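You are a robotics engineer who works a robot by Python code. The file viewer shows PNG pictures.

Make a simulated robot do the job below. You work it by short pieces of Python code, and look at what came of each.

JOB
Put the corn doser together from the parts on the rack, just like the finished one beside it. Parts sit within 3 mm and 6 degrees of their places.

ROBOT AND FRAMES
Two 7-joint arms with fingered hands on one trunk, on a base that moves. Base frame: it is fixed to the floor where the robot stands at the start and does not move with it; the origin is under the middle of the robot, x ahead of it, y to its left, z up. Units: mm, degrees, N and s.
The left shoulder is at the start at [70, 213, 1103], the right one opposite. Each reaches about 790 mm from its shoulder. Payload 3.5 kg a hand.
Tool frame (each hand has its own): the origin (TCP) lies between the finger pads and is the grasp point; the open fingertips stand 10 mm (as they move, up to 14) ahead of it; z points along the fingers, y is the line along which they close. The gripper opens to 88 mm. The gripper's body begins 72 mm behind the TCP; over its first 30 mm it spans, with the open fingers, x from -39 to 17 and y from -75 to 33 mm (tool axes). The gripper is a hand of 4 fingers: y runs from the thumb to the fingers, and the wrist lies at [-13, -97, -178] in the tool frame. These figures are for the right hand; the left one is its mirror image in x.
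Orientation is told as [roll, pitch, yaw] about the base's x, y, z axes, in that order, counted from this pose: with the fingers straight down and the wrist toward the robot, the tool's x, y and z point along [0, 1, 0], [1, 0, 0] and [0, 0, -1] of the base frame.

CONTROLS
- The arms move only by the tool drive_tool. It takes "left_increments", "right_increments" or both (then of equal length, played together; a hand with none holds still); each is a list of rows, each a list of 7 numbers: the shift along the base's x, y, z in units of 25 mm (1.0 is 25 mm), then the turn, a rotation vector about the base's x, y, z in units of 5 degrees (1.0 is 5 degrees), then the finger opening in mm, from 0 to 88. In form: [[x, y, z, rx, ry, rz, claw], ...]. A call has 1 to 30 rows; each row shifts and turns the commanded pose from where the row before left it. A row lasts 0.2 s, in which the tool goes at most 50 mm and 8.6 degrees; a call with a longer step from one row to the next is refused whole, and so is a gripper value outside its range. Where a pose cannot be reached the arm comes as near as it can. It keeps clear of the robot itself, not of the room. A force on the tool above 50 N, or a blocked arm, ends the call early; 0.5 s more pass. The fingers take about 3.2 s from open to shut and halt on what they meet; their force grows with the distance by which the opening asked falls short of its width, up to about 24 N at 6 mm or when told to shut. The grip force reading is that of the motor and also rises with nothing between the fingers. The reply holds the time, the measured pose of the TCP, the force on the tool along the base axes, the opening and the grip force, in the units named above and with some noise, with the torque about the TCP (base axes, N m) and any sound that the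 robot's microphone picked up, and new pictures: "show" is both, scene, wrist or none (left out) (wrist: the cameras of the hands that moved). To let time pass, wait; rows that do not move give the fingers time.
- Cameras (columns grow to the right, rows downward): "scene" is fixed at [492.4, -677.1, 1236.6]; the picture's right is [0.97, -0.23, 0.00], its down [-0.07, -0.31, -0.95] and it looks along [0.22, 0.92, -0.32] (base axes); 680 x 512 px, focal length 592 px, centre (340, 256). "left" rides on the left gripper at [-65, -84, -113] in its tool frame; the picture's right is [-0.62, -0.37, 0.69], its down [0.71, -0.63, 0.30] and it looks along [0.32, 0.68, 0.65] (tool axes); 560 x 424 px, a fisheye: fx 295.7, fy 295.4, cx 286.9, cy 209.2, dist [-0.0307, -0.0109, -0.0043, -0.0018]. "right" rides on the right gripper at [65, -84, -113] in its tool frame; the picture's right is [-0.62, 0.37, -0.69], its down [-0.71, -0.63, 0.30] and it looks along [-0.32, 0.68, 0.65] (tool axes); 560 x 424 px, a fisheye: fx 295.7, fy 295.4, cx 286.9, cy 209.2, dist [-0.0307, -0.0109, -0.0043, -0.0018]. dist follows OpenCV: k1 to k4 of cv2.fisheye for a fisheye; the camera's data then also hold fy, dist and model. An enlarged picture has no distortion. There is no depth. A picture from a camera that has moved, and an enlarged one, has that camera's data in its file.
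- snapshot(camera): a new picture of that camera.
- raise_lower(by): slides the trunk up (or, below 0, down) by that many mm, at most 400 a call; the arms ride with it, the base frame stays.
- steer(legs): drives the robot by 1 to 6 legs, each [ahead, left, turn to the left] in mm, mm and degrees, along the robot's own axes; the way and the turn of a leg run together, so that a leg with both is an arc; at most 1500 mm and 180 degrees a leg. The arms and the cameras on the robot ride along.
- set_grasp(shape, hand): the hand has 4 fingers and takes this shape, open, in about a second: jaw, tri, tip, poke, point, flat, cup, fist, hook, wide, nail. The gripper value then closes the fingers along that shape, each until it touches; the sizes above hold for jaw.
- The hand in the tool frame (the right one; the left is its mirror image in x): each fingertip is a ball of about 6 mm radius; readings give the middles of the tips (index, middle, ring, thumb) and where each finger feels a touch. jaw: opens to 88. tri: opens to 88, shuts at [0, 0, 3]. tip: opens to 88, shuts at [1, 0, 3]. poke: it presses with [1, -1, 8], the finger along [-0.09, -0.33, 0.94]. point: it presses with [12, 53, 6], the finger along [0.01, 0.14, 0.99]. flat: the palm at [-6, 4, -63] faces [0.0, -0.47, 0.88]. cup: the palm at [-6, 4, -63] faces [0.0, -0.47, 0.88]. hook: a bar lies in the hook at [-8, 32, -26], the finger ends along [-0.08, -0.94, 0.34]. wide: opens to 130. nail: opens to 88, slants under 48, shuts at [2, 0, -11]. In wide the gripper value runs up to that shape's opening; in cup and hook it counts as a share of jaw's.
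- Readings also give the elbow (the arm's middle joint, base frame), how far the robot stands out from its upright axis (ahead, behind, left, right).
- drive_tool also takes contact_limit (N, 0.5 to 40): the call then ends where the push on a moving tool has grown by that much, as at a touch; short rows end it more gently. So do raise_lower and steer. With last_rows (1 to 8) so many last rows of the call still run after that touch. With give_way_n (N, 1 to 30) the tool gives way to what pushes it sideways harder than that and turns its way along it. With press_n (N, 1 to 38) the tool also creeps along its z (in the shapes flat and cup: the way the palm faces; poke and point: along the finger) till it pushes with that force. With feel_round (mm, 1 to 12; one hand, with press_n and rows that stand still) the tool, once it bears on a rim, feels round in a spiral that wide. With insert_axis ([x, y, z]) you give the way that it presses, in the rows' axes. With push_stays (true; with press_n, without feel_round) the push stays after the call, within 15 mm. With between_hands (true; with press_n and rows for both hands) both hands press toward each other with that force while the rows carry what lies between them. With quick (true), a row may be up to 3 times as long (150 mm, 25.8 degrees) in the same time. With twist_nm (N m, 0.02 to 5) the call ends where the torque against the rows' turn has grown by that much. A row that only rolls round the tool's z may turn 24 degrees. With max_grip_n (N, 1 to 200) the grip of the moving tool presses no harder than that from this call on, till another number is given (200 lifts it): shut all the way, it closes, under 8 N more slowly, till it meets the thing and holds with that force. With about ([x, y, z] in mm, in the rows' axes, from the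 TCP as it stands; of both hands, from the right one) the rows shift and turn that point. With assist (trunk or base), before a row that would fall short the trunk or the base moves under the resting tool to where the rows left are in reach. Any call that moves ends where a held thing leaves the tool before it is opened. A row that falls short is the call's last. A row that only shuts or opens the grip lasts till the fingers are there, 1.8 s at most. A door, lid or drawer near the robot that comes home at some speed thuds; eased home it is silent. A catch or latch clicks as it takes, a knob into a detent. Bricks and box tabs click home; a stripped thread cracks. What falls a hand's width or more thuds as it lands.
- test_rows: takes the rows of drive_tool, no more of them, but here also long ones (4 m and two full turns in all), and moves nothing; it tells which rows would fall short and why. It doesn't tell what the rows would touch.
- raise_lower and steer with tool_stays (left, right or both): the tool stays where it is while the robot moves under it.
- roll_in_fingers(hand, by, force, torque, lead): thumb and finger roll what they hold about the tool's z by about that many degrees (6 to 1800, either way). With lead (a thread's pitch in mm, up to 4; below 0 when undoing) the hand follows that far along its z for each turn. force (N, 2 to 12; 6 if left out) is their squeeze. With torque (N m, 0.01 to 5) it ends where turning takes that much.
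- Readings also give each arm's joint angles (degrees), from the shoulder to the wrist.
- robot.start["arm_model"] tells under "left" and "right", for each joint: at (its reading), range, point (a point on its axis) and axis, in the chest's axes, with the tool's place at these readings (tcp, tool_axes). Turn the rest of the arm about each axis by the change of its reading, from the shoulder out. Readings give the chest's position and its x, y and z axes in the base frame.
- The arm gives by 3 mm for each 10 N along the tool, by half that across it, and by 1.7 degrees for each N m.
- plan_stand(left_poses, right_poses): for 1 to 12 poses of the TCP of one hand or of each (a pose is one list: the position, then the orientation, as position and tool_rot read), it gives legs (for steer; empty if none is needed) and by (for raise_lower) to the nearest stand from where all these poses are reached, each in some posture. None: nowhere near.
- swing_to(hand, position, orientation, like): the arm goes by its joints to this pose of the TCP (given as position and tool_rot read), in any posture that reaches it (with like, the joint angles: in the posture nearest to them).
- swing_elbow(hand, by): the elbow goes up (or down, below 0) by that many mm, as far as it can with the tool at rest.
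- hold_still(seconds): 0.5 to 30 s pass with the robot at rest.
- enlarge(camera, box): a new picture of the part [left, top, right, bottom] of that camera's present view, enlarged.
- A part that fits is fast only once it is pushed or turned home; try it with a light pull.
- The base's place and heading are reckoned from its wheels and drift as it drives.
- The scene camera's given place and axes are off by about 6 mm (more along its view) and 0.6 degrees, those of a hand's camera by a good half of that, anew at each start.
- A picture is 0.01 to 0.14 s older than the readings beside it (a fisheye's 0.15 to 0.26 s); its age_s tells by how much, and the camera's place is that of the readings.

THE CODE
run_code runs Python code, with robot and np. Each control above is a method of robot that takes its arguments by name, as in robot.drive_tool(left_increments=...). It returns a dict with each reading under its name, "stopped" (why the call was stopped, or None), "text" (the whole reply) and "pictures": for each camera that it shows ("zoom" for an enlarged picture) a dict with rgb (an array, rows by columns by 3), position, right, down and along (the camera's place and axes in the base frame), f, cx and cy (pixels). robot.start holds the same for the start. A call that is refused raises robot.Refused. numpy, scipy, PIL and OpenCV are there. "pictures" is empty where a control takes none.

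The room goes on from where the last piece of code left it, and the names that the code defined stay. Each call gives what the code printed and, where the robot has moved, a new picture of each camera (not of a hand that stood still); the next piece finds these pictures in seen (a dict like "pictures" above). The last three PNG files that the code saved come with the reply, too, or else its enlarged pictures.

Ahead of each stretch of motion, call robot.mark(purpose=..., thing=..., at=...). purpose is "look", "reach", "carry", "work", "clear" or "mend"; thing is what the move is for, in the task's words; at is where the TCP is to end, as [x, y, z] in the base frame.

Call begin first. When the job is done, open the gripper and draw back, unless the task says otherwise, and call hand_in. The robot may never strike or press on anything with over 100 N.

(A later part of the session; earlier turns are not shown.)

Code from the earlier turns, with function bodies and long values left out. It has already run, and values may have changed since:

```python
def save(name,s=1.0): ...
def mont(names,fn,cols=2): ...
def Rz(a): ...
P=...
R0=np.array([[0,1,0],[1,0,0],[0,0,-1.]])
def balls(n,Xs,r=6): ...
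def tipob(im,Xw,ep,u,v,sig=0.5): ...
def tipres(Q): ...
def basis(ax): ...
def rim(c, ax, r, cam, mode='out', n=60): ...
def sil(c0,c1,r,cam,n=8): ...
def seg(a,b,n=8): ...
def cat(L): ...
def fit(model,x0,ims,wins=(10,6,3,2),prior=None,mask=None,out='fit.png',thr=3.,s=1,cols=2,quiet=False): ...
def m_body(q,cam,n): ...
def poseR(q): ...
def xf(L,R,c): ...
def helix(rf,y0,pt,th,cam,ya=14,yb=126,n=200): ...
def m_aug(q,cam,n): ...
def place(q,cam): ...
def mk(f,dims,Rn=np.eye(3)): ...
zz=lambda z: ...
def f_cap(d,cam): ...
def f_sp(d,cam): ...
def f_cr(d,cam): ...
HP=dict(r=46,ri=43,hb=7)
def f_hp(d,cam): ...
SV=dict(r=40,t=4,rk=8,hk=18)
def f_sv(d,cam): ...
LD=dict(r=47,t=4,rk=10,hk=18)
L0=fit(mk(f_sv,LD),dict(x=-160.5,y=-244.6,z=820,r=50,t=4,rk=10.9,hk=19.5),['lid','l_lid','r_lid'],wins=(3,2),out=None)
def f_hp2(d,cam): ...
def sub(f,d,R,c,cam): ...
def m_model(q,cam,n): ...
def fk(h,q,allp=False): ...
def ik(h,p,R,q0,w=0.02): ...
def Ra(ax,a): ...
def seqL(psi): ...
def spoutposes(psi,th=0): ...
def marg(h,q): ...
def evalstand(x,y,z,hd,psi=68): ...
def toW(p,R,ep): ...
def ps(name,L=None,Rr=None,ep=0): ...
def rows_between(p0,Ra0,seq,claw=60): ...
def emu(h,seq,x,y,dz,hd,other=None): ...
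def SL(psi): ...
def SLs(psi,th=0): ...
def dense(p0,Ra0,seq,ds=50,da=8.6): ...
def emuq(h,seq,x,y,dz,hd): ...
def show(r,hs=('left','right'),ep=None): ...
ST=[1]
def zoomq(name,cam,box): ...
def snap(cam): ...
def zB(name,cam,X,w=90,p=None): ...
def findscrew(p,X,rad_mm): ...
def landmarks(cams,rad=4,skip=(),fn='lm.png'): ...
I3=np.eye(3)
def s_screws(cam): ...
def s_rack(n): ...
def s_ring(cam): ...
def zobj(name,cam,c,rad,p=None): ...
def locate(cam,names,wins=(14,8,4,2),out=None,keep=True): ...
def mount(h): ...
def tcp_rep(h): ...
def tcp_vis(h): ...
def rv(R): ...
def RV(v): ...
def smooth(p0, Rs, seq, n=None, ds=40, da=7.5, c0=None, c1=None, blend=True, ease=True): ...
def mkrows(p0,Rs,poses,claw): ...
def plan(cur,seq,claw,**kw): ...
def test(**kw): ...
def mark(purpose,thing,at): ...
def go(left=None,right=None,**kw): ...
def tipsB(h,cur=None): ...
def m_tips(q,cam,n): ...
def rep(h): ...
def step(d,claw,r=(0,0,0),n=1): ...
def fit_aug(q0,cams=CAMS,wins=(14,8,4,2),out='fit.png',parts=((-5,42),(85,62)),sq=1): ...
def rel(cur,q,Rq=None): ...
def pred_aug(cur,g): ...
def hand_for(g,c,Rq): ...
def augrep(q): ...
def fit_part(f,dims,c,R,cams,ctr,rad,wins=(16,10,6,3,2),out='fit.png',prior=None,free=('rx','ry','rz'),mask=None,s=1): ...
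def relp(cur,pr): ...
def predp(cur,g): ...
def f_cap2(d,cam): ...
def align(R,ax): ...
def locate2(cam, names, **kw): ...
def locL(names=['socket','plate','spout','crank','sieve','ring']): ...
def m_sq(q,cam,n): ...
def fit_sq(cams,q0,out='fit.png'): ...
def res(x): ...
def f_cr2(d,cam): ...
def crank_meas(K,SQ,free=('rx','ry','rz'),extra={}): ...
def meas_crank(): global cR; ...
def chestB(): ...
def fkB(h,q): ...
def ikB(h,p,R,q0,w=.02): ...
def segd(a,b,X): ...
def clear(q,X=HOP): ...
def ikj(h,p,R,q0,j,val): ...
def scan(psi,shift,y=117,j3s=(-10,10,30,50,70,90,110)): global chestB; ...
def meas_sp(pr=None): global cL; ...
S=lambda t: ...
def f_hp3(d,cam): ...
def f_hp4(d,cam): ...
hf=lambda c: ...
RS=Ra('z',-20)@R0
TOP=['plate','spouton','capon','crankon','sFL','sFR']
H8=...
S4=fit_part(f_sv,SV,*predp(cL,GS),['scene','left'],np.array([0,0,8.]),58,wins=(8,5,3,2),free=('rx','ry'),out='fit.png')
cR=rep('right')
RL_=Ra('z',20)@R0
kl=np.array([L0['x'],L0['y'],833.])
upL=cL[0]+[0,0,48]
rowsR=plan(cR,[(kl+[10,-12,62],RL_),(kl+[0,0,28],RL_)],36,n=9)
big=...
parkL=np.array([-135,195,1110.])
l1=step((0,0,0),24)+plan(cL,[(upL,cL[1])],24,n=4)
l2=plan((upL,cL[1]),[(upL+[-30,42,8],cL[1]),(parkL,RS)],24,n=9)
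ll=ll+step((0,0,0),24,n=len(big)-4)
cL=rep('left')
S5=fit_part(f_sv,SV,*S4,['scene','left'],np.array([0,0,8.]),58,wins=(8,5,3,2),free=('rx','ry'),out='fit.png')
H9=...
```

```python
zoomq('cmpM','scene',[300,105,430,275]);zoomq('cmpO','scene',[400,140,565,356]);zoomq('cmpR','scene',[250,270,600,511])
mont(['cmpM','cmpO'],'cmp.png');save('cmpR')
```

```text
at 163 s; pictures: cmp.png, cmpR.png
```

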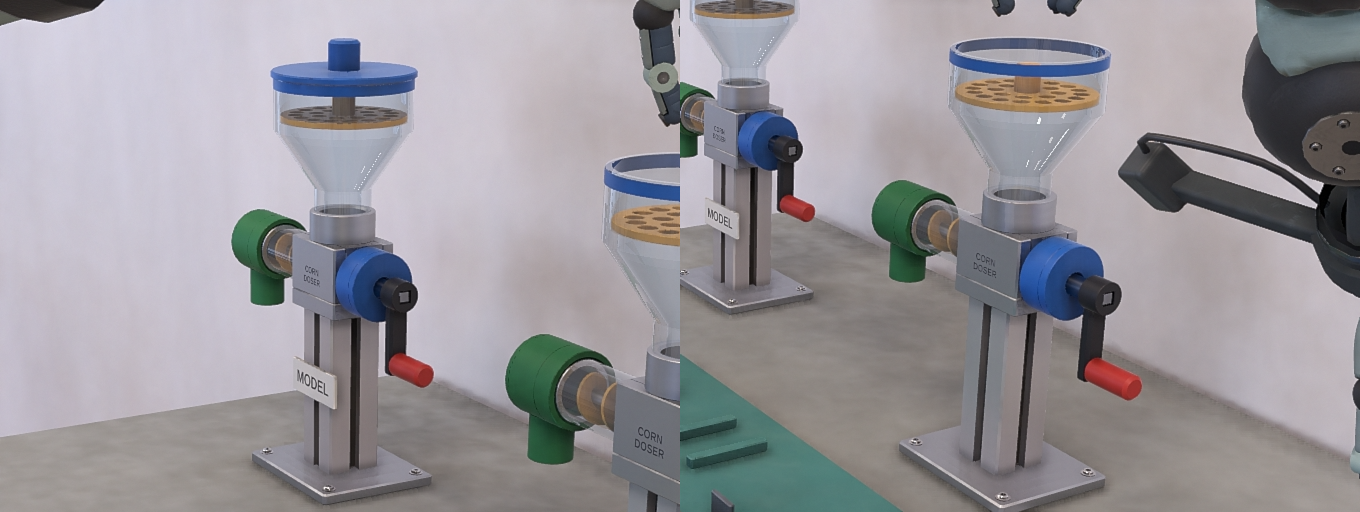

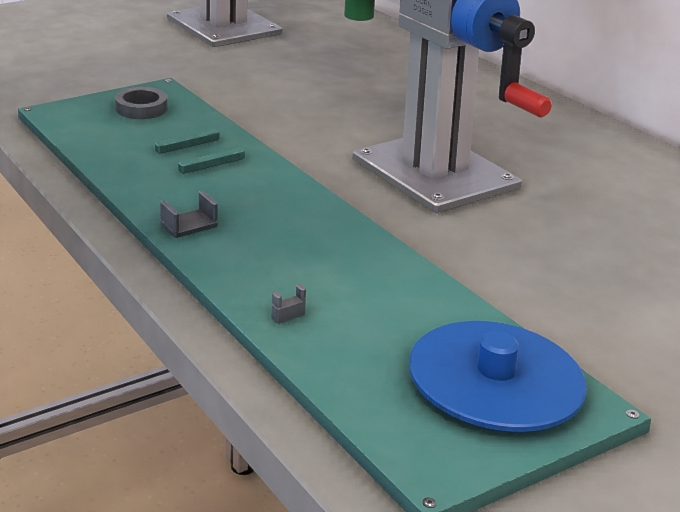

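```python
mark('reach','lid',kl)
l2=plan((upL,cL[1]),[(upL+[-30,42,8],cL[1]),(parkL,RS)],np.linspace(26,50,9),n=9)
r=go(left=l2,right=rowsR)
locate2('right',['lid','rBR','rFR','plate','crankon'],out='loc.png');cR=rep('right');print(tipsB('right'))
```

```text
t 164.9 stopped: None
  left B [-132.79  192.99 1109.7 ] rot [ -0.12  -0.08 -19.94] F [ 0.45 -0.64  0.2 ] M [-0.01  0.    0.02] w 48.5 g 0.0 q [170  17  10 130   9  -5 -20]
    tips [[-8.4, 31.2, 3.0], [6.7, 30.8, 2.9], [21.1, -7.2, -46.1], [-0.2, -32.5, 1.8]]
  right B [-162.11 -243.76  858.6 ] rot [ 0.31 -0.05 19.86] F [-0.56 -0.16  0.8 ] M [-0.01  0.05  0.02] w 36.4 g 0.1 q [114  63  30 119  14  21 -75]
    tips [[6.8, 24.3, 3.3], [-6.5, 23.7, 2.3], [-21.2, -5.4, -46.6], [-1.8, -25.3, 1.9]]
  extra {"left joints allow a turn about the tool's z of": [200.0, -110.0], "right joints allow a turn about the tool's z of": [260.0, -180.0]}
  chest [326.8, 11.0, 1203.8] base [323.6, 9.5, 12.0]
x=-0.29(0.12) y=-0.54(0.17) z=-0.96(0.25) a=-0.11(0.04) b=-0.09(0.06) c=0.07(0.03) med 0.32
right67 station corr (cam axes) [ 0.94 -0.39 -1.41 -0.05  0.1  -0.04] in B [-0.41  0.01  1.69] [-0.09 -0.06 -0.03]
right rep [-162.17 -245.19  858.57] [ 0.28  0.1  19.93] vis [-162.46 -245.43  860.43] [ 0.18  0.05 19.89]
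[[-141.93 -230.76  857.14]
 [-137.96 -243.47  858.1 ]
 [-160.26 -267.34  906.96]
 [-185.64 -255.72  858.53]]
at 165 s; pictures: scene, right, left, loc.png
```

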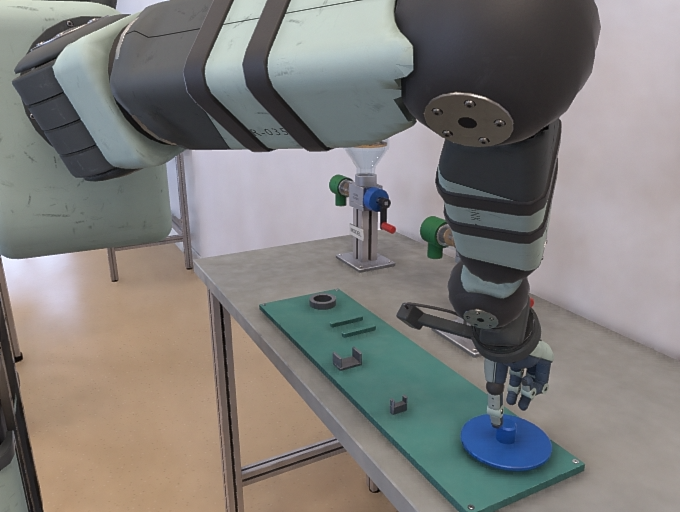

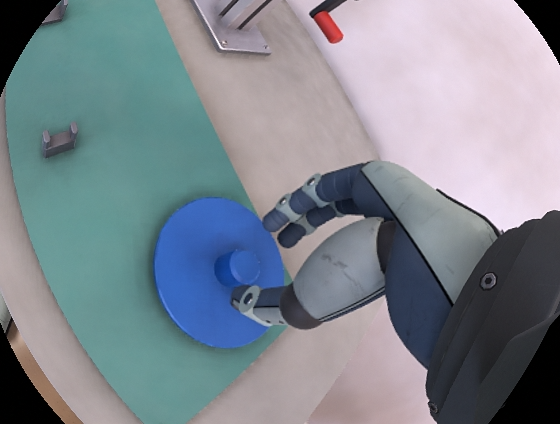

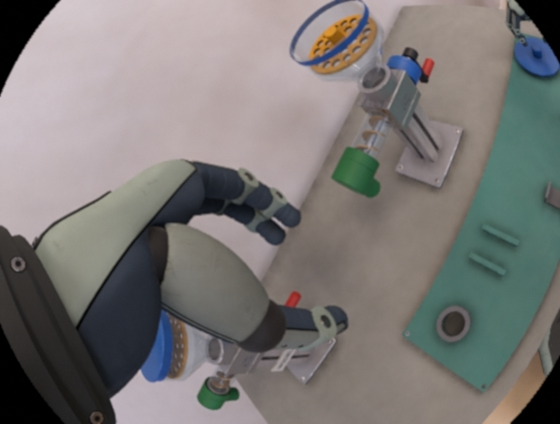

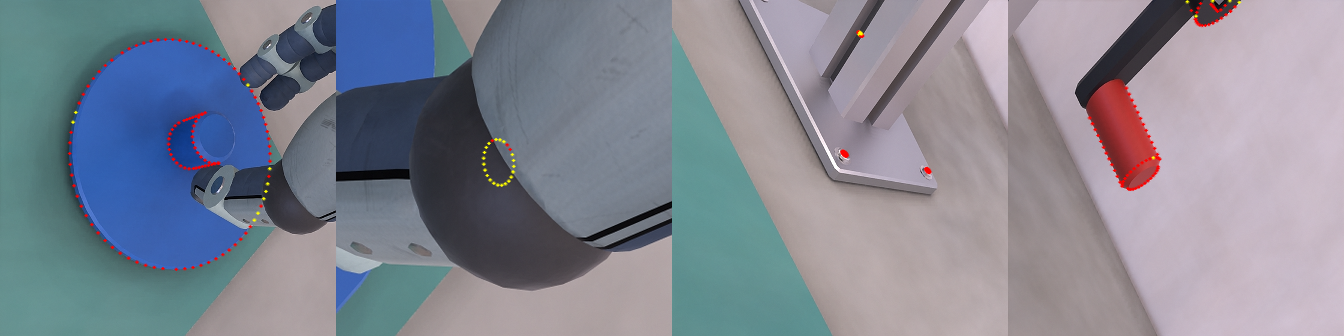

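```python
kl2=kl+[0,0,.3]-.3*RL_[:,1]
r=go(right=plan(cR,[(kl2,RL_)],36,n=5),contact_limit=5)
locate2('right',['lid','rBR','plate','crankon'],out='loc.png');cR=rep('right');print(kl2,tipsB('right'))
```

```text
t 166.5 stopped: None
  right B [-158.84 -244.32  830.1 ] rot [ 0.3   0.05 19.86] F [ 0.28 -0.49 -0.2 ] M [-0.02 -0.    0.  ] w 36.4 g 0.0 q [107  60  30 116   8  22 -76]
    tips [[6.8, 24.3, 3.3], [-6.5, 23.7, 2.3], [-21.2, -5.4, -46.6], [-1.8, -25.3, 1.9]]
  extra {"right joints allow a turn about the tool's z of": [270.0, -190.0]}
  chest [326.8, 11.1, 1203.8] base [323.6, 9.5, 12.0]
x=1.19(0.39) y=2.20(0.65) z=-0.80(0.37) a=-0.14(0.15) b=0.26(0.17) c=0.04(0.32) med 0.18
right68 station corr (cam axes) [ 1.83  1.74 -2.68  0.12  0.29  0.11] in B [-1.6  -2.19  2.48] [ 0.05 -0.32 -0.07]
right rep [-158.95 -243.26  830.38] [ 0.27  0.16 19.97] vis [-159.92 -245.49  833.42] [ 0.26 -0.17 19.9 ]
[-160.77 -244.7   833.3 ] [[-139.38 -230.81  830.23]
 [-135.42 -243.52  831.18]
 [-157.89 -267.49  879.91]
 [-183.1  -255.78  831.42]]
at 166 s; pictures: scene, right, loc.png
```

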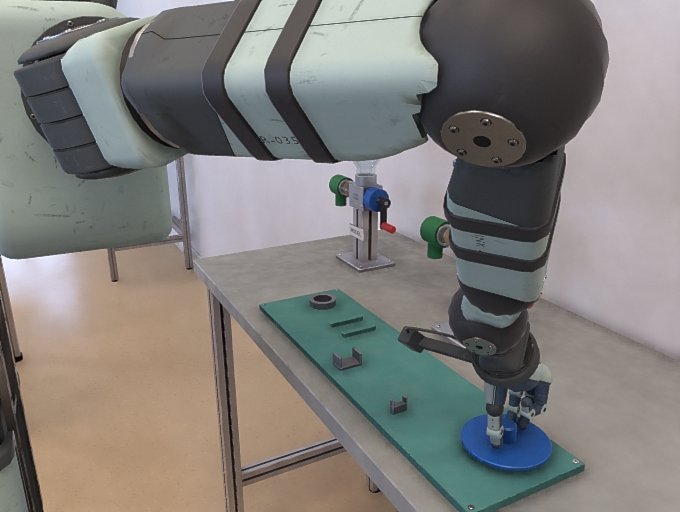

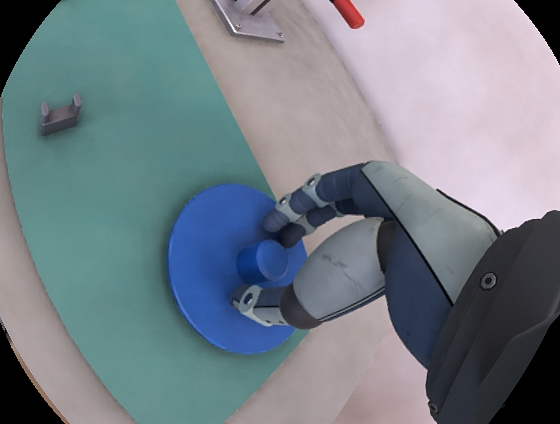

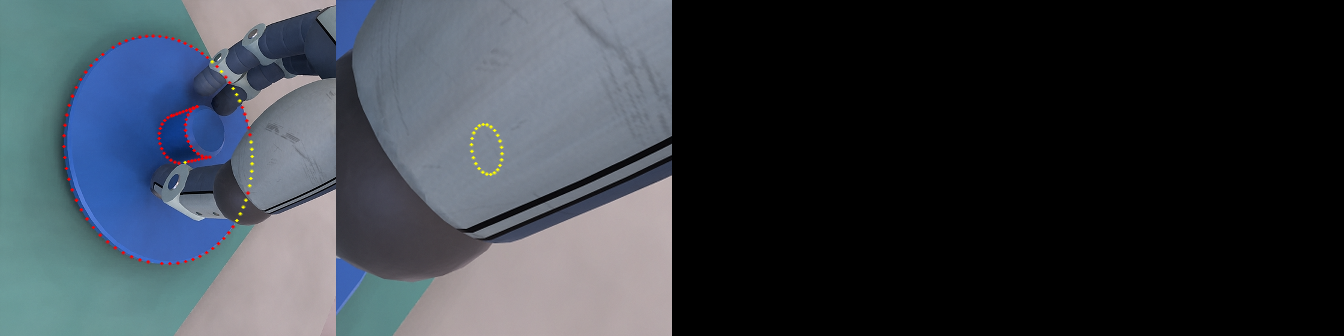

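```python
cRg=cR
r=go(right=step((0,0,0),0,n=2),max_grip_n=12)
P['s_right%d'%ST[0]]=P['s_right%d'%(ST[0]-1)].copy();cR=rep('right')
L1=fit_part(f_sv,LD,np.array([L0['x'],L0['y'],L0['z']]),I3,['scene','right'],np.zeros(3),58,wins=(10,8,5,3,2),free=('rx','ry'),out='fit.png');print(L1[0],tipsB('right'))
```

```text
t 168.4 stopped: None
  right B [-158.7  -244.15  830.3 ] rot [ 0.31 -0.05 19.86] F [ 0.02 -0.32 -0.5 ] M [-0.02 -0.03  0.01] w 15.7 g 12.3 q [107  60  30 116   8  22 -76]
    tips [[7.8, 11.4, 3.0], [-6.6, 11.7, 2.7], [-21.1, -5.7, -52.3], [-0.3, -15.6, 2.1]]
  extra {'left_mean force': [-0.09, 0.07, -0.01], 'right_mean force': [0.16, -0.1, 0.14], 'right_touch': [[6.1, 9.8, 3.0], [-5.2, 9.6, 3.3], None, [1.1, -11.1, 2.2]], "right joints allow a turn about the tool's z of": [270.0, -190.0]}
  chest [326.9, 11.1, 1203.8] base [323.6, 9.5, 12.0]
right rep [-158.82 -243.11  830.65] [ 0.3   0.1  19.96] vis [-159.8  -245.34  833.68] [ 0.29 -0.23 19.89]
x=-158.92(0.08) y=-243.92(0.06) z=820.14(0.08) rx=-0.06(0.10) ry=0.69(0.13) med 0.51
   axis [ 0.69  0.06 57.3 ] x-axis [57.3  -0.   -0.69]
[-158.92 -243.92  820.14] [[-151.72 -234.12  830.77]
 [-146.54 -247.56  831.01]
 [-158.14 -267.42  885.86]
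 [-174.36 -250.92  831.5 ]]
at 168 s; pictures: scene, right, fit.png
```

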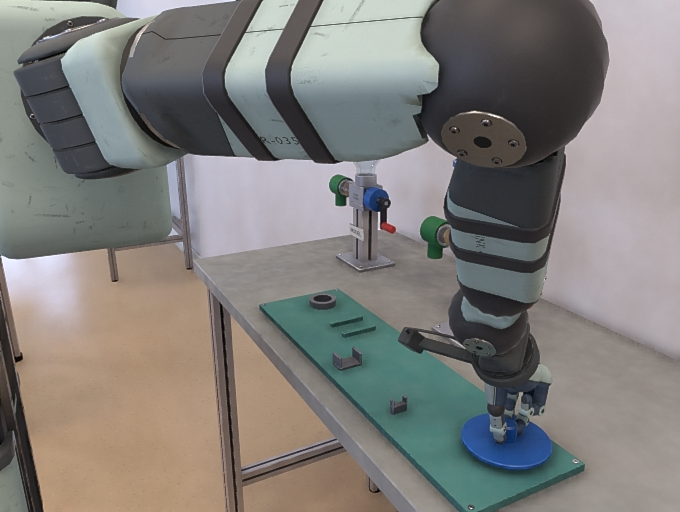

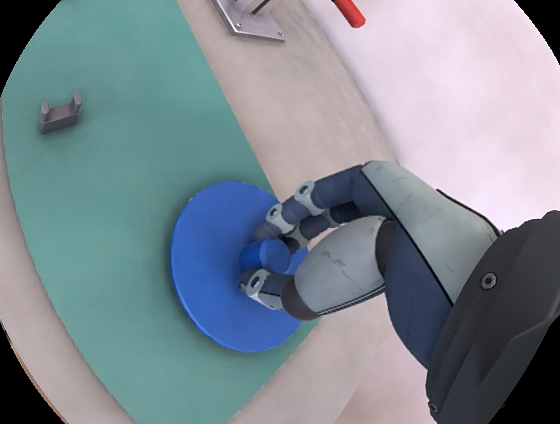

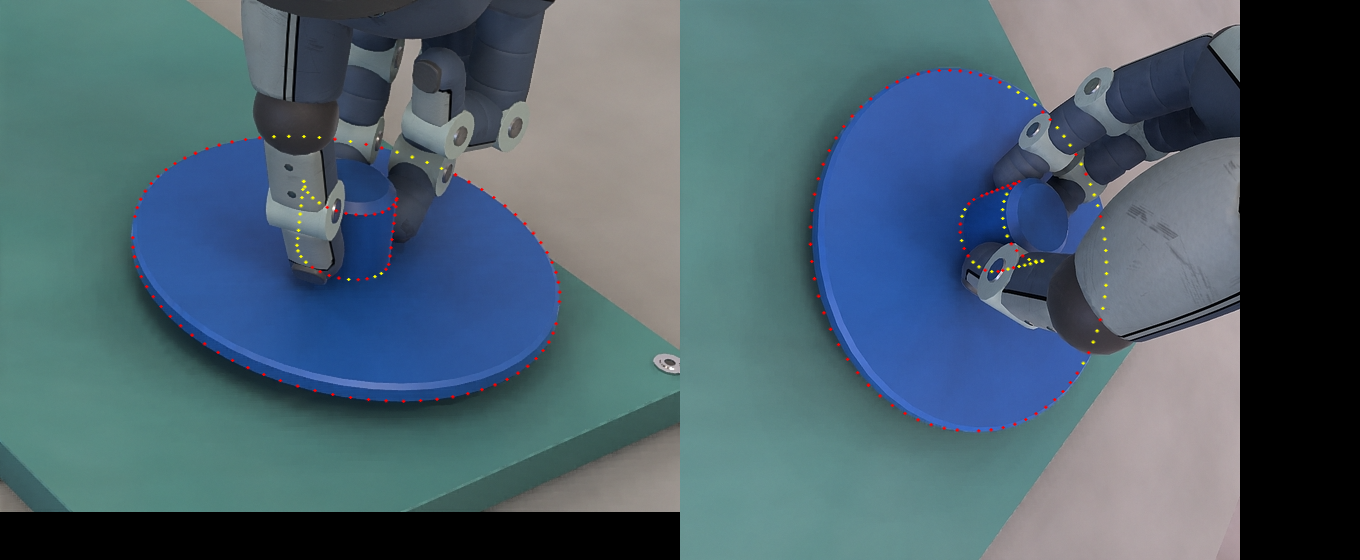

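```python
GL=relp(cR,(L1[0],I3));print(GL[0])
pLd,RLp=hand_for(GL,[H9[0][0],H9[0][1],1108.],I3)
seq=[(cR[0]+[0,0,40],cR[1]),(np.array([-135,-205,1015.]),RLp),(np.array([-105,-160,1090.]),RLp),(np.array([-72,-110,1130.]),RLp),(np.array([-30,-46,1138.]),RLp),(pLd+[-5,-8,9],RLp),(pLd,RLp)]
rows=plan(cR,seq,0,ds=30)
for p,R in smooth(*cR,seq,ds=30):
    c,_=predp((p,R),GL);print(c.round(0),round(np.hypot(c[0],c[1])),end='; ')
if test(right=rows+step((0,0,-22),0,n=2)):
    mark('carry','lid',pLd+[0,0,-18])
    r=go(right=rows)
```

```text
[ 0.98  1.24 13.55]
[-159. -244.  828.] 291; [-159. -244.  847.] 291; [-157. -240.  874.] 287; [-152. -233.  899.] 278; [-148. -225.  925.] 269; [-143. -218.  951.] 261; [-138. -211.  977.] 252; [-134. -203. 1002.] 243; [-125. -190. 1024.] 227; [-116. -177. 1046.] 212; [-107. -164. 1068.] 196; [ -96. -147. 1086.] 176; [ -84. -128. 1101.] 153; [ -72. -109. 1116.] 131; [ -57.  -87. 1119.] 104; [ -42.  -64. 1122.] 77; [ -27.  -42. 1124.] 50; [ -13.  -19. 1119.] 23; [  -4.   -4. 1114.] 6; [  -1.    1. 1108.] 1; test {'right': 22} ok
t 173.5 stopped: None
  right B [  -0.71    0.35 1122.2 ] rot [ 0.3   0.05 19.86] F [ 0.34  0.12 -0.5 ] M [ 0.01  0.01 -0.02] w 14.9 g 12.4 q [131   9  55  82  43 -14 -32]
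    tips [[7.7, 12.5, 3.4], [-6.6, 11.7, 2.7], [-21.4, -4.2, -55.8], [-0.3, -15.6, 2.1]]
  extra {'right_touch': [[4.3, 9.2, 2.7], [-4.7, 9.0, 3.1], None, [0.3, -10.7, 2.5]], "right joints allow a turn about the tool's z of": [50.0, -90.0]}
  chest [327.0, 12.6, 1205.1] base [323.6, 9.5, 12.0]
at 173 s; pictures: scene, right
```

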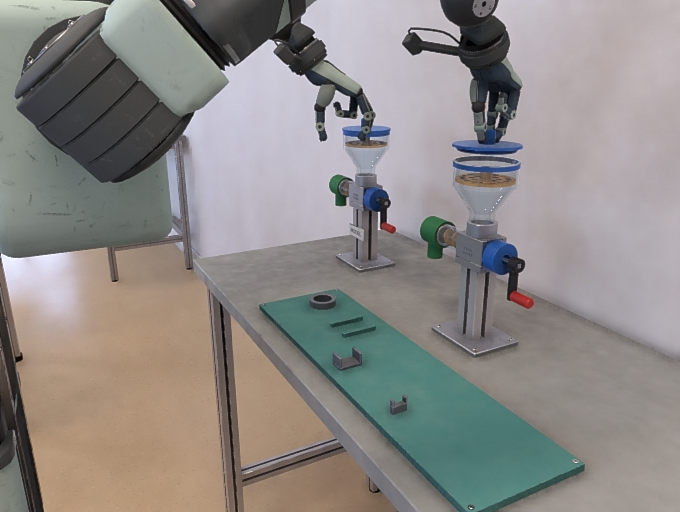

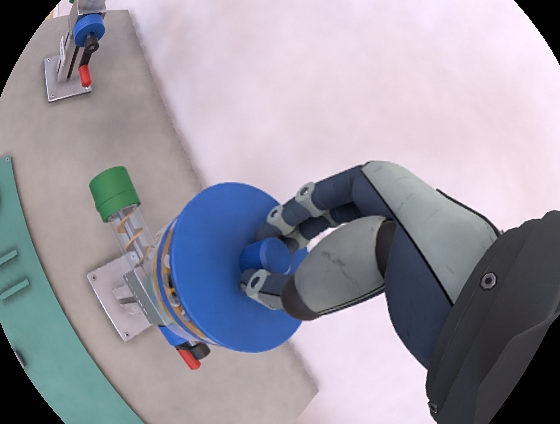

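```python
locate2('right',['plate','spouton','crankon','sFL','sFR','rBL','mcap'],out='loc.png');cR=rep('right')
locate2('left',['plate','spouton','capon','sFL','ring','rBL','rFL','sock2'],out='locl.png');cL=rep('left')
L2=fit_part(f_sv,LD,*predp(cR,GL),['scene','right','left'],np.array([0,0,-5.]),62,wins=(12,8,5,3,2),free=('rx','ry'),out='fit.png');print(L2[0],predp(cR,GL)[0])
H10=fit_part(f_hp3,HP,*H9,['scene','left'],np.array([0,0,0.]),58,wins=(8,5,3,2),free=('rx','ry'),prior=dict(rx=.3,ry=.3),out='fith.png');print(H10[0])
```

```text
x=5.50(0.32) y=-3.58(0.64) z=3.14(0.26) a=0.23(0.08) b=0.67(0.05) c=-0.07(0.03) med 0.37
right70 station corr (cam axes) [-5.08  1.46 -4.92  0.35  0.95 -0.07] in B [-7.05  1.35 -0.87] [-0.18 -1.   -0.  ]
right rep [  -0.42    0.42 1120.64] [ 0.15  0.13 20.  ] vis [  -5.46    1.41 1121.8 ] [-0.21 -0.82 20.  ]
x=0.56(0.26) y=2.51(0.24) z=-4.28(0.14) a=-0.27(0.03) b=-0.05(0.04) c=-0.05(0.02) med 0.34
left70 station corr (cam axes) [ 0.81 -1.73 -0.85 -0.22 -0.1   0.04] in B [-0.48 -1.97  0.52] [0.18 0.01 0.16]
left rep [-133.07  194.5  1109.66] [ -0.13   0.06 -19.92] vis [-133.67  193.15 1110.27] [  0.05   0.11 -19.76]
x=-5.19(0.07) y=2.70(0.06) z=1110.58(0.06) rx=-0.50(0.09) ry=1.63(0.12) med 0.61
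   axis [ 0.96  0.88 57.29] x-axis [57.29  0.11 -0.97]
[  -5.19    2.7  1110.58] [  -4.42    2.74 1108.27]
x=-0.84(0.06) y=0.37(0.05) z=1084.98(0.03) rx=0.02(0.04) ry=-0.02(0.04) med 0.24
   axis [ 0.05 -0.   57.3 ] x-axis [57.3   0.03 -0.05]
[  -0.84    0.37 1084.98]
at 173 s; pictures: locl.png, fit.png, fith.png
```

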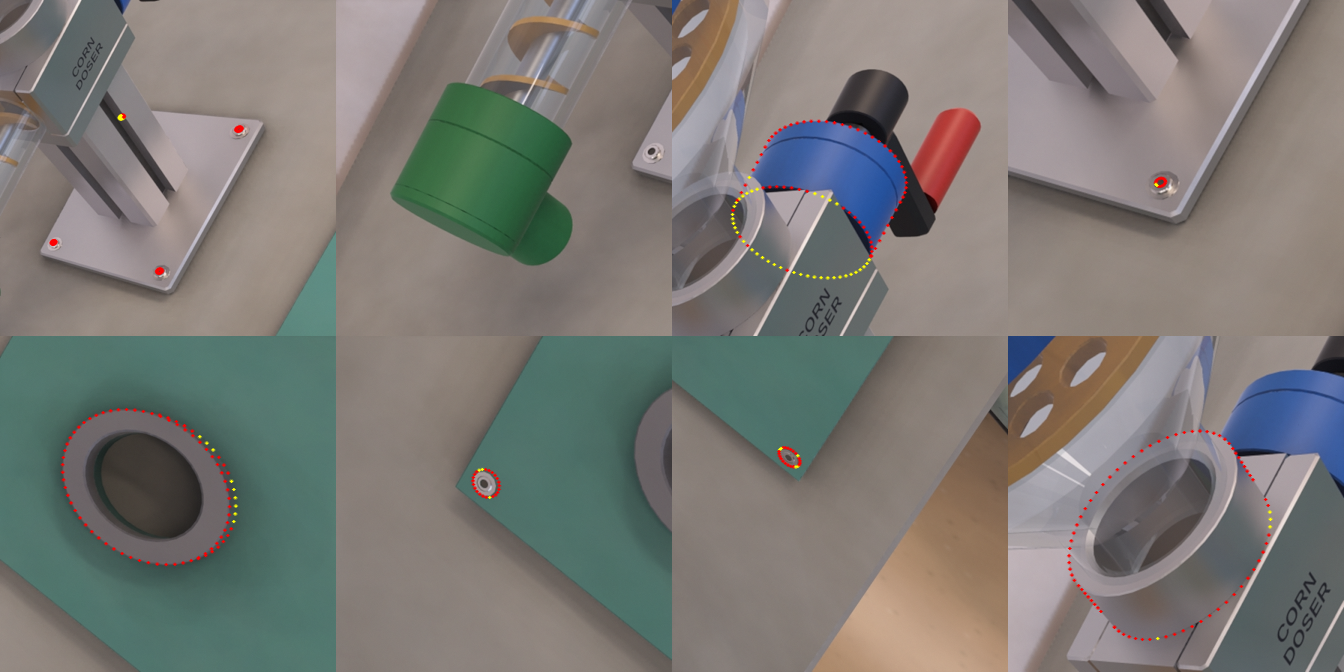

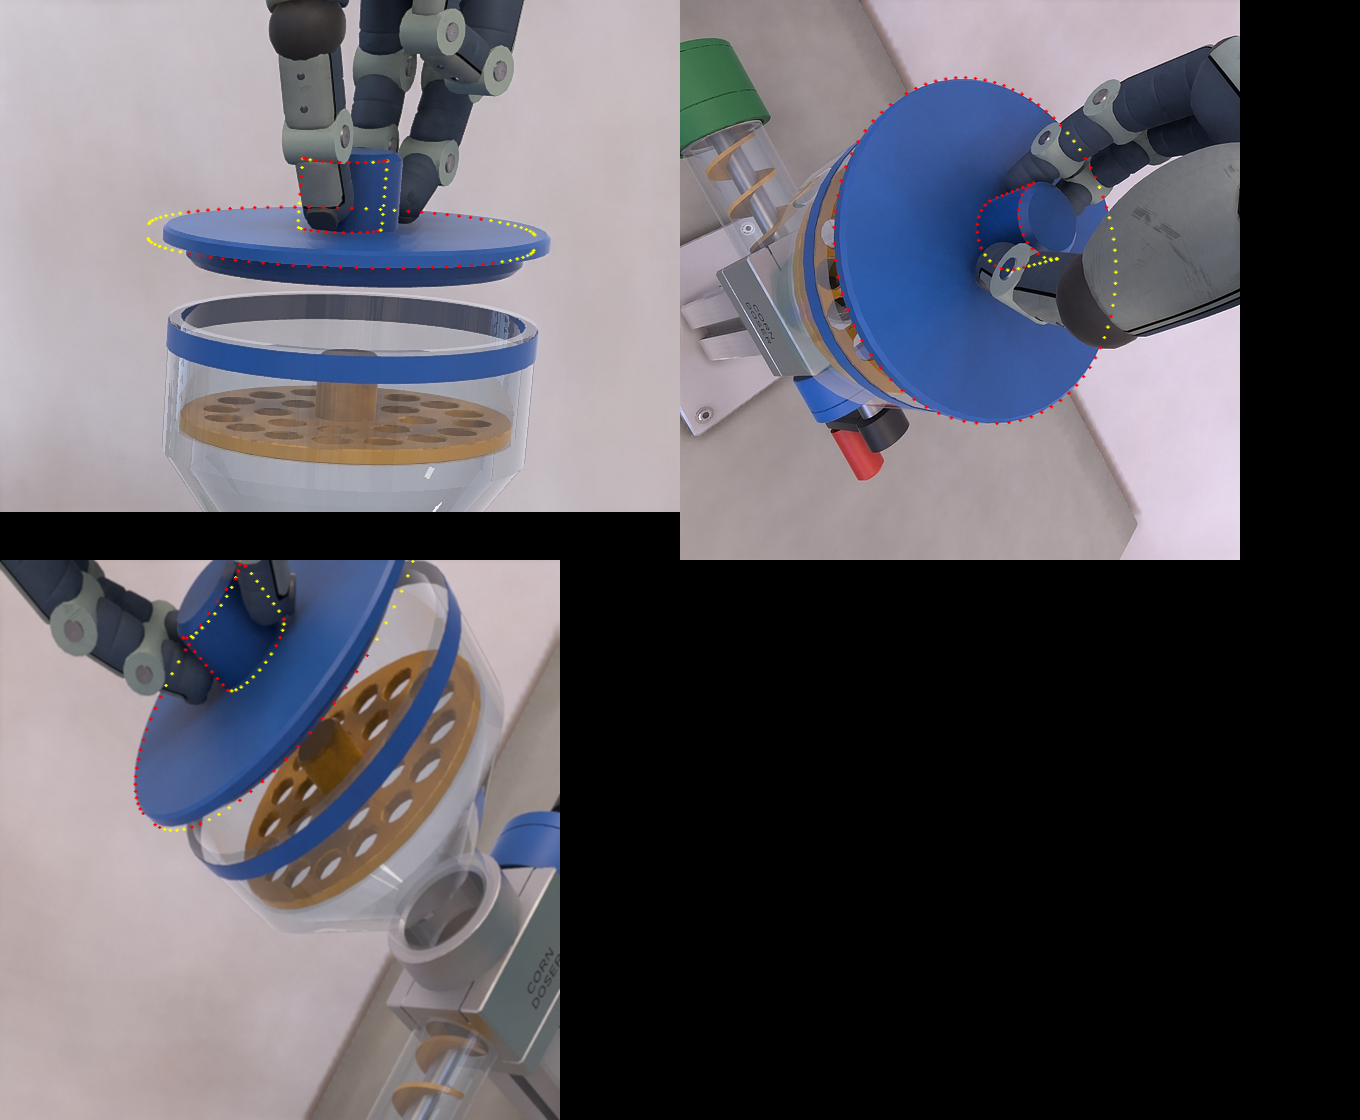

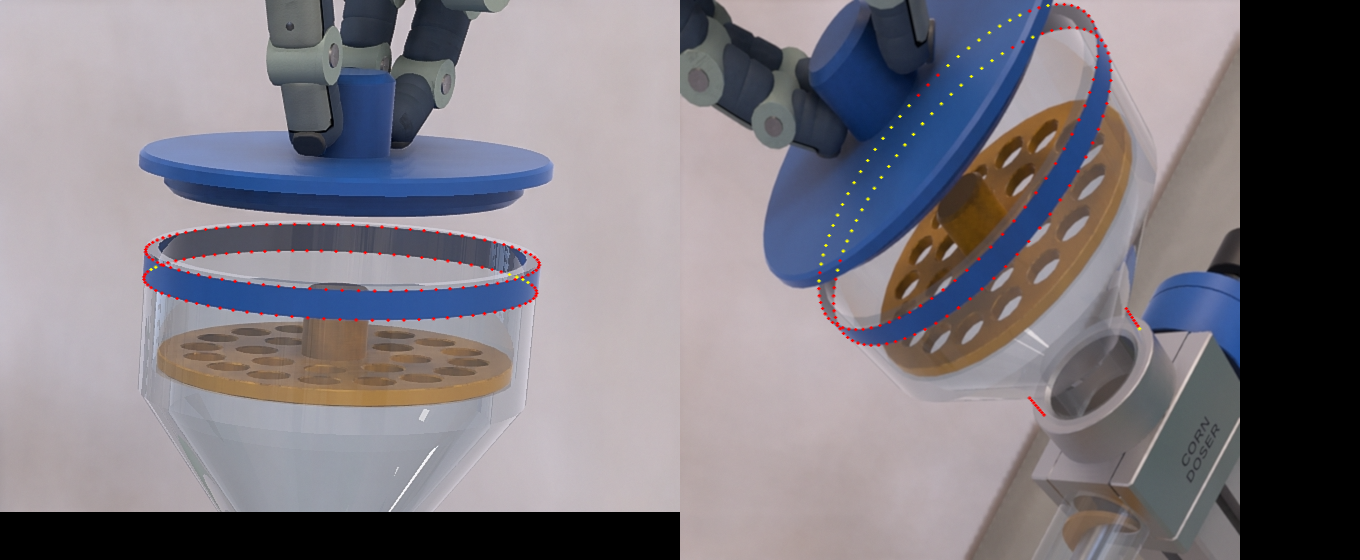

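```python
L2=fit_part(f_sv,LD,np.array([-1,1,1110.]),I3,['scene','left'],np.array([0,0,-5.]),62,wins=(12,8,5,3,2),free=('rx','ry'),out='fit.png');print(L2[0])
L2=fit_part(f_sv,LD,*L2,['scene','left'],np.array([0,0,-5.]),62,wins=(8,5,3,2),free=('rx','ry'),out='fit.png');print(L2[0])
P['s_right%d'%ST[0]]=P['s_right67'].copy()
locate2('right',['plate','spouton','sFL','sFR','rBL'],out='loc.png');cR=rep('right')
```

```text
x=-1.63(0.11) y=0.91(0.08) z=1110.40(0.04) rx=-0.90(0.07) ry=0.91(0.08) med 0.30
   axis [ 0.91  0.9  57.29] x-axis [57.29 -0.01 -0.91]
[  -1.63    0.91 1110.4 ]
x=-1.78(0.12) y=0.93(0.09) z=1110.39(0.04) rx=-0.06(0.08) ry=0.09(0.08) med 0.48
   axis [ 1.    0.96 57.28] x-axis [57.29 -0.01 -1.  ]
[  -1.78    0.93 1110.39]
x=-0.30(1.69) y=-9.70(1.67) z=0.56(0.64) a=1.14(0.21) b=0.12(0.23) c=0.42(0.04) med 0.72
right70 station corr (cam axes) [-3.8  -8.87 -1.32 -0.92  0.72 -0.61] in B [0.01 9.72 0.71] [-1.23 -0.18 -0.46]
right rep [  -0.42    0.42 1120.64] [ 0.15  0.13 20.  ] vis [  -0.35    6.82 1122.61] [-1.1   0.17 19.55]
at 173 s; pictures: fit.png, loc.png
```

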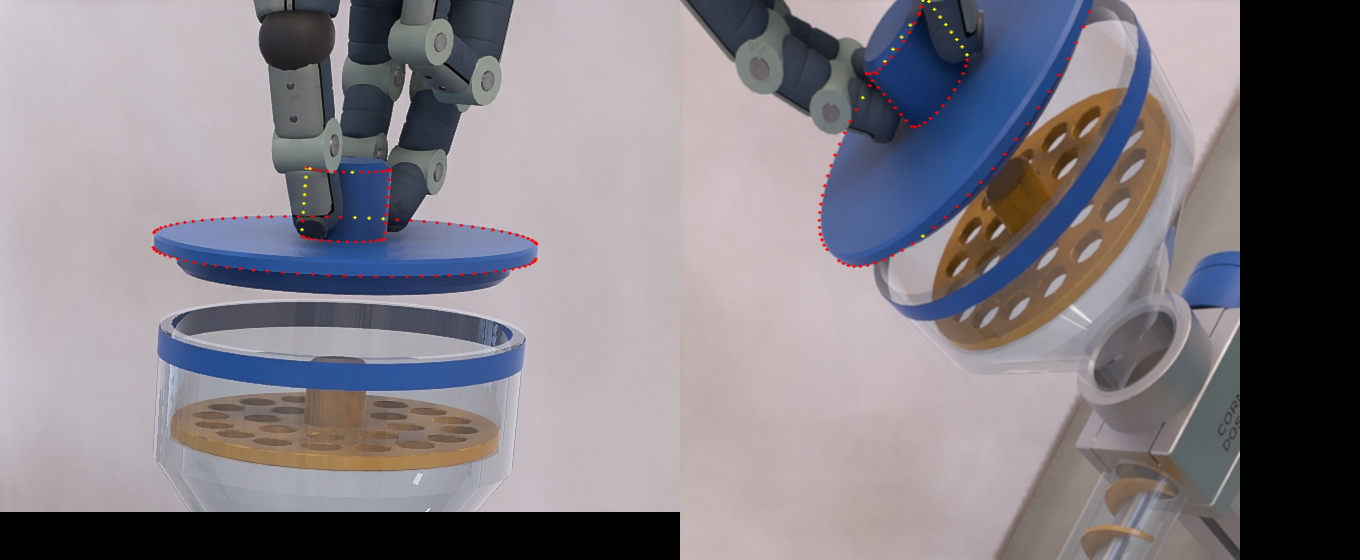

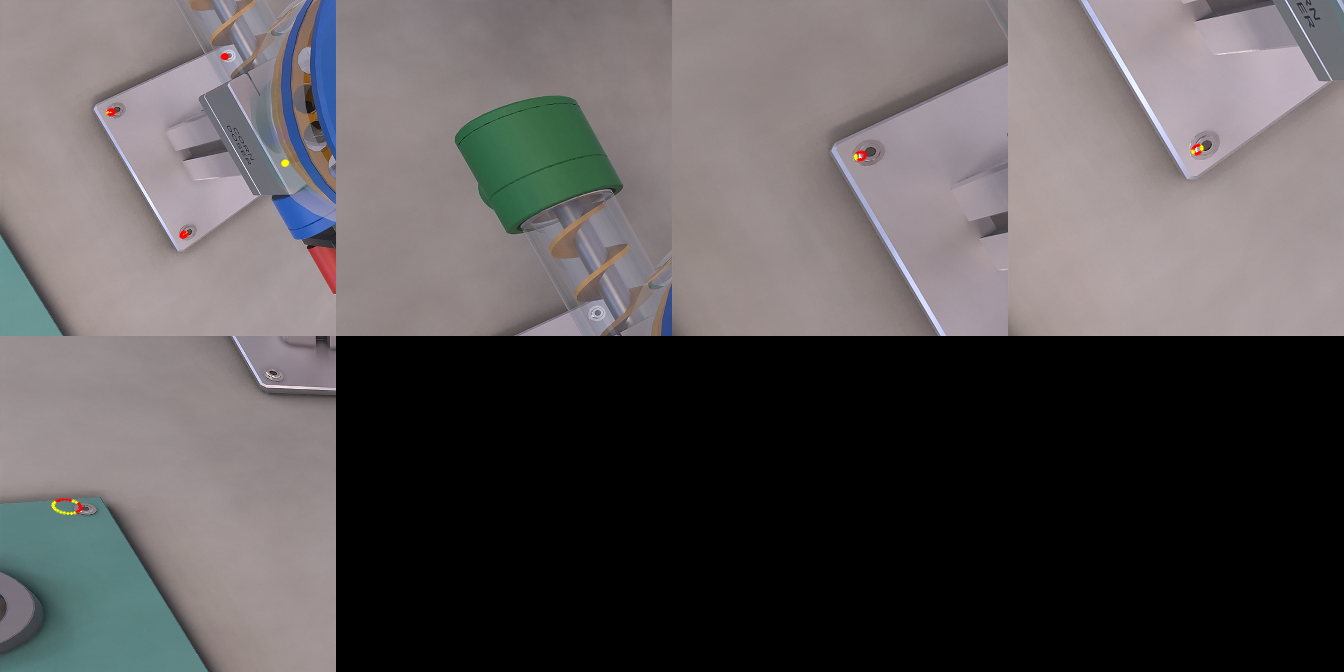

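```python
r=go(right=step((.62,-.77,-11.5),0,r=(.95,-.95,0),n=3),contact_limit=3)
LN=['plate','capon','sFL','ring','rBL','rFL','sock2']
def lidm(c,R,hop=True):
    locate2('left',LN,out='locl.png')
    a=fit_part(f_sv,LD,np.array(c,float),R,['scene','left'],np.array([0,0,-5.]),62,wins=(8,5,3,2),free=('rx','ry'),out='fit.png');print('lid',a[0])
    if hop: b=fit_part(f_hp3,HP,*H10,['scene','left'],np.array([0,0,0.]),58,wins=(5,3,2),free=('rx','ry'),prior=dict(rx=.3,ry=.3),out='fith.png');print('hop',b[0])
    return a
L3=lidm([-.8,.4,1098.9],I3)
```

```text
t 174.5 stopped: None
  right B [  -0.15   -1.04 1110.4 ] rot [ 0.98 -0.95 19.97] F [-0.41  0.01 -2.2 ] M [-0.    0.02  0.02] w 14.9 g 11.3 q [130  10  55  84  42 -11 -31]
    tips [[7.7, 12.5, 3.4], [-6.6, 11.7, 2.7], [-21.4, -4.2, -55.8], [-0.3, -15.6, 2.1]]
  extra {'right_touch': [[5.5, 9.3, 3.2], [-5.4, 8.7, 2.9], None, [1.1, -10.6, 1.6]], "right joints allow a turn about the tool's z of": [60.0, -90.0]}
  chest [327.0, 12.7, 1205.1] base [323.6, 9.5, 12.0]
x=-0.04(0.26) y=0.33(0.24) z=-0.07(0.14) a=-0.01(0.03) b=-0.01(0.04) c=0.00(0.02) med 0.34
left71 station corr (cam axes) [ 0.89 -2.06 -0.89 -0.23 -0.09  0.05] in B [-0.44 -2.3   0.59] [0.2  0.02 0.16]
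x=-1.29(0.09) y=-0.55(0.08) z=1099.38(0.04) rx=-0.34(0.06) ry=-0.01(0.06) med 0.27
   axis [-0.01  0.34 57.3 ] x-axis [57.3   0.    0.01]
lid [  -1.29   -0.55 1099.38]
x=-0.83(0.07) y=0.34(0.06) z=1084.99(0.03) rx=-0.03(0.04) ry=0.00(0.05) med 0.25
   axis [ 0.05  0.03 57.3 ] x-axis [57.3   0.03 -0.05]
hop [  -0.83    0.34 1084.99]
at 174 s; pictures: scene, right, locl.png, fit.png, fith.png
```

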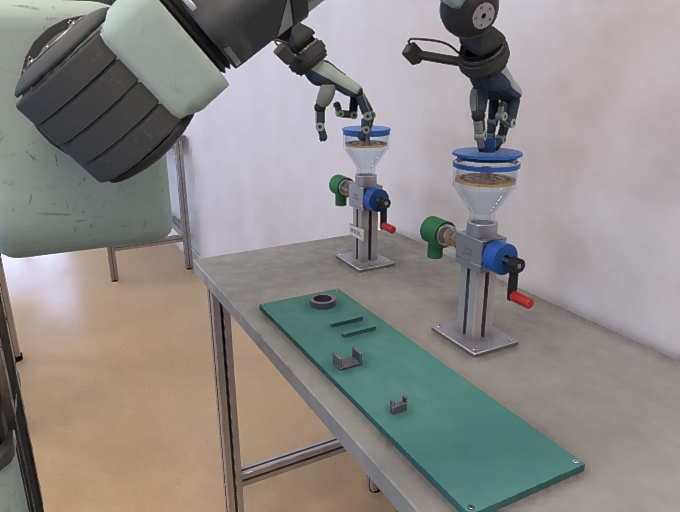

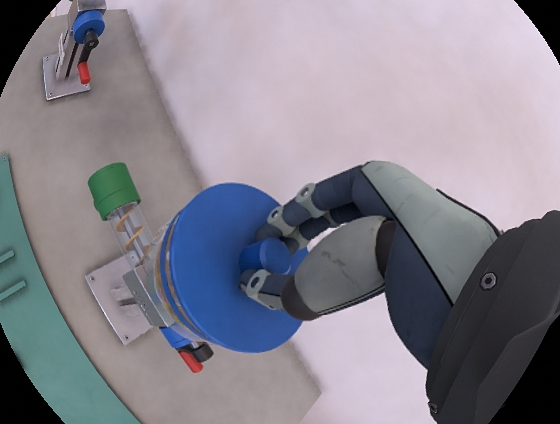

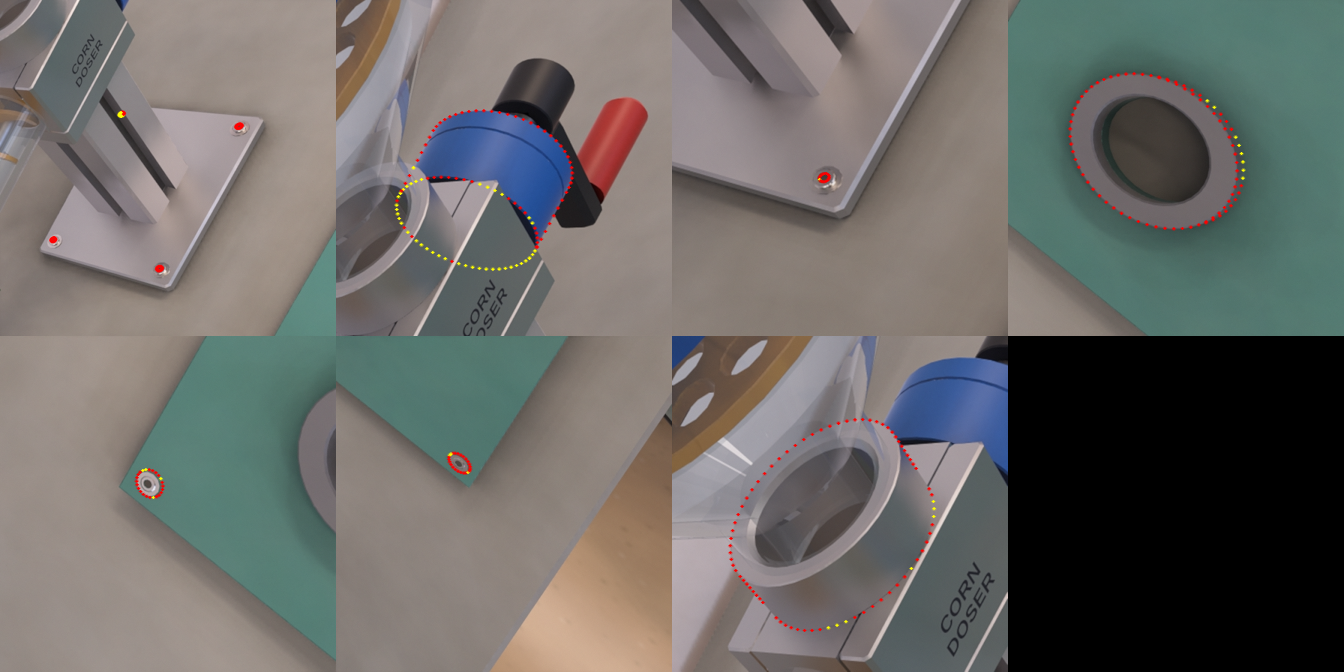

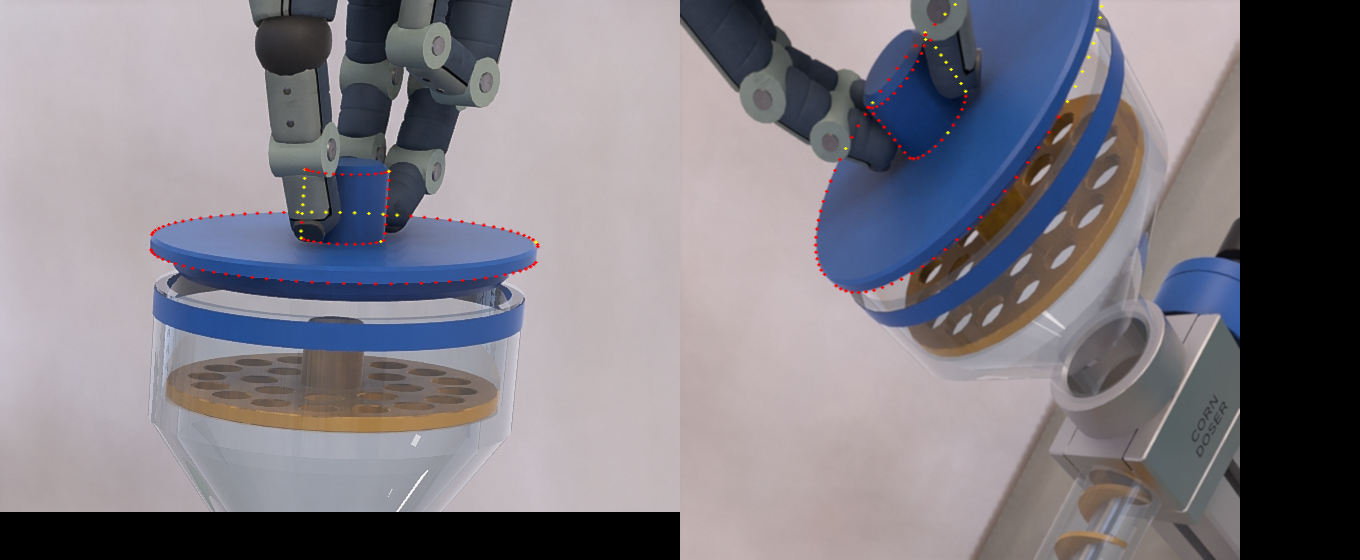

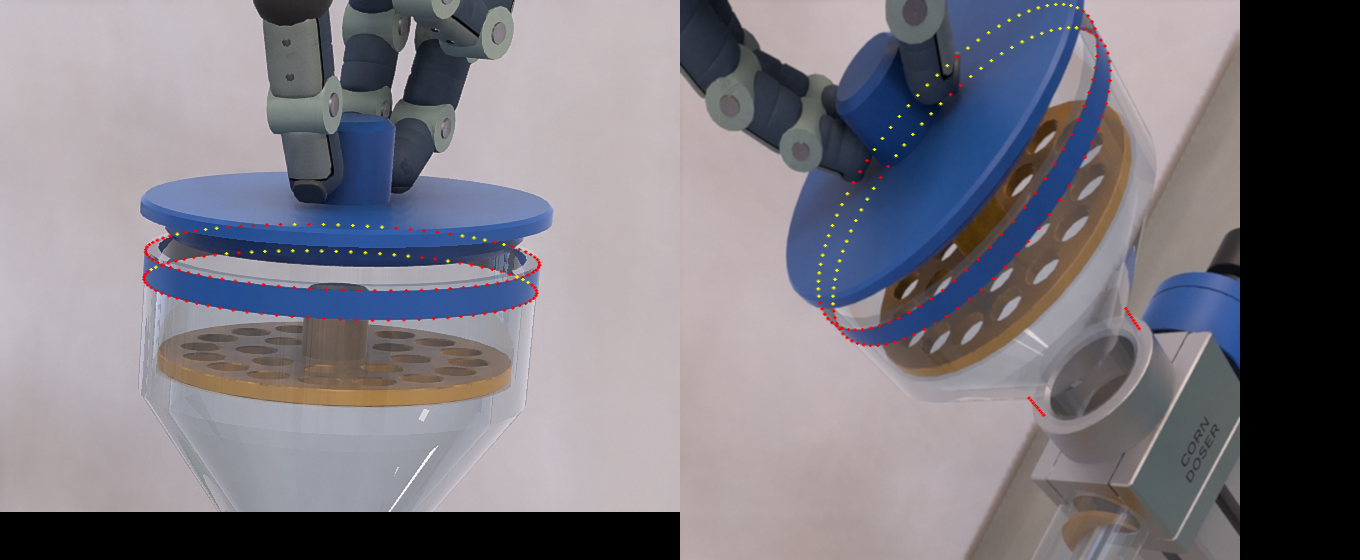

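```python
rows=step((.4,.8,-2.5),0)+step((0,0,-9.5),0,n=5)
r=go(right=rows,contact_limit=5)
print([l for l in r['text'].split('\n') if 'sound' in l or 'heard' in l or 'snap' in l])
L4=lidm([-.8,.4,1090.3],I3)
```

```text
t 176.5 stopped: stopped in row 6 (right hand): the force on the tool changed by as much as was asked; the commanded pose now lies on the row's line, as far along as the tool got
  right B [   0.54    1.57 1101.2 ] rot [ 0.98 -0.95 19.97] F [0.86 0.5  1.  ] M [-0.01  0.01  0.01] w 14.7 g 11.6 q [129  10  54  84  41 -10 -31]
    tips [[7.7, 12.5, 3.4], [-6.6, 11.7, 2.7], [-21.4, -4.2, -55.8], [-1.0, -14.9, 2.7]]
  extra {'right_touch': [[5.3, 9.1, 3.2], [-5.0, 9.3, 3.1], None, [0.4, -10.2, 2.3]], "right joints allow a turn about the tool's z of": [60.0, -90.0], 'stopped in row 6 (right hand)': "the force on the tool changed by as much as was asked; the commanded pose now lies on the row's line, as far along as the tool got"}
  chest [326.8, 12.6, 1205.1] base [323.6, 9.5, 12.0]
[]
x=-0.31(0.26) y=0.04(0.24) z=0.01(0.13) a=-0.01(0.03) b=-0.04(0.04) c=-0.01(0.02) med 0.34
left72 station corr (cam axes) [ 0.74 -2.2  -0.66 -0.26 -0.07  0.06] in B [-0.14 -2.33  0.58] [0.21 0.06 0.16]
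x=0.01(0.09) y=-0.01(0.07) z=1089.94(0.04) rx=0.10(0.07) ry=0.03(0.08) med 0.31
   axis [ 0.03 -0.1  57.3 ] x-axis [57.3   0.   -0.03]
lid [   0.01   -0.01 1089.94]
x=-0.91(0.10) y=0.41(0.08) z=1085.09(0.04) rx=0.11(0.06) ry=-0.05(0.07) med 0.30
   axis [-0.01 -0.11 57.3 ] x-axis [57.3   0.03  0.01]
hop [  -0.91    0.41 1085.09]
at 177 s; pictures: scene, right, locl.png, fit.png, fith.png
```

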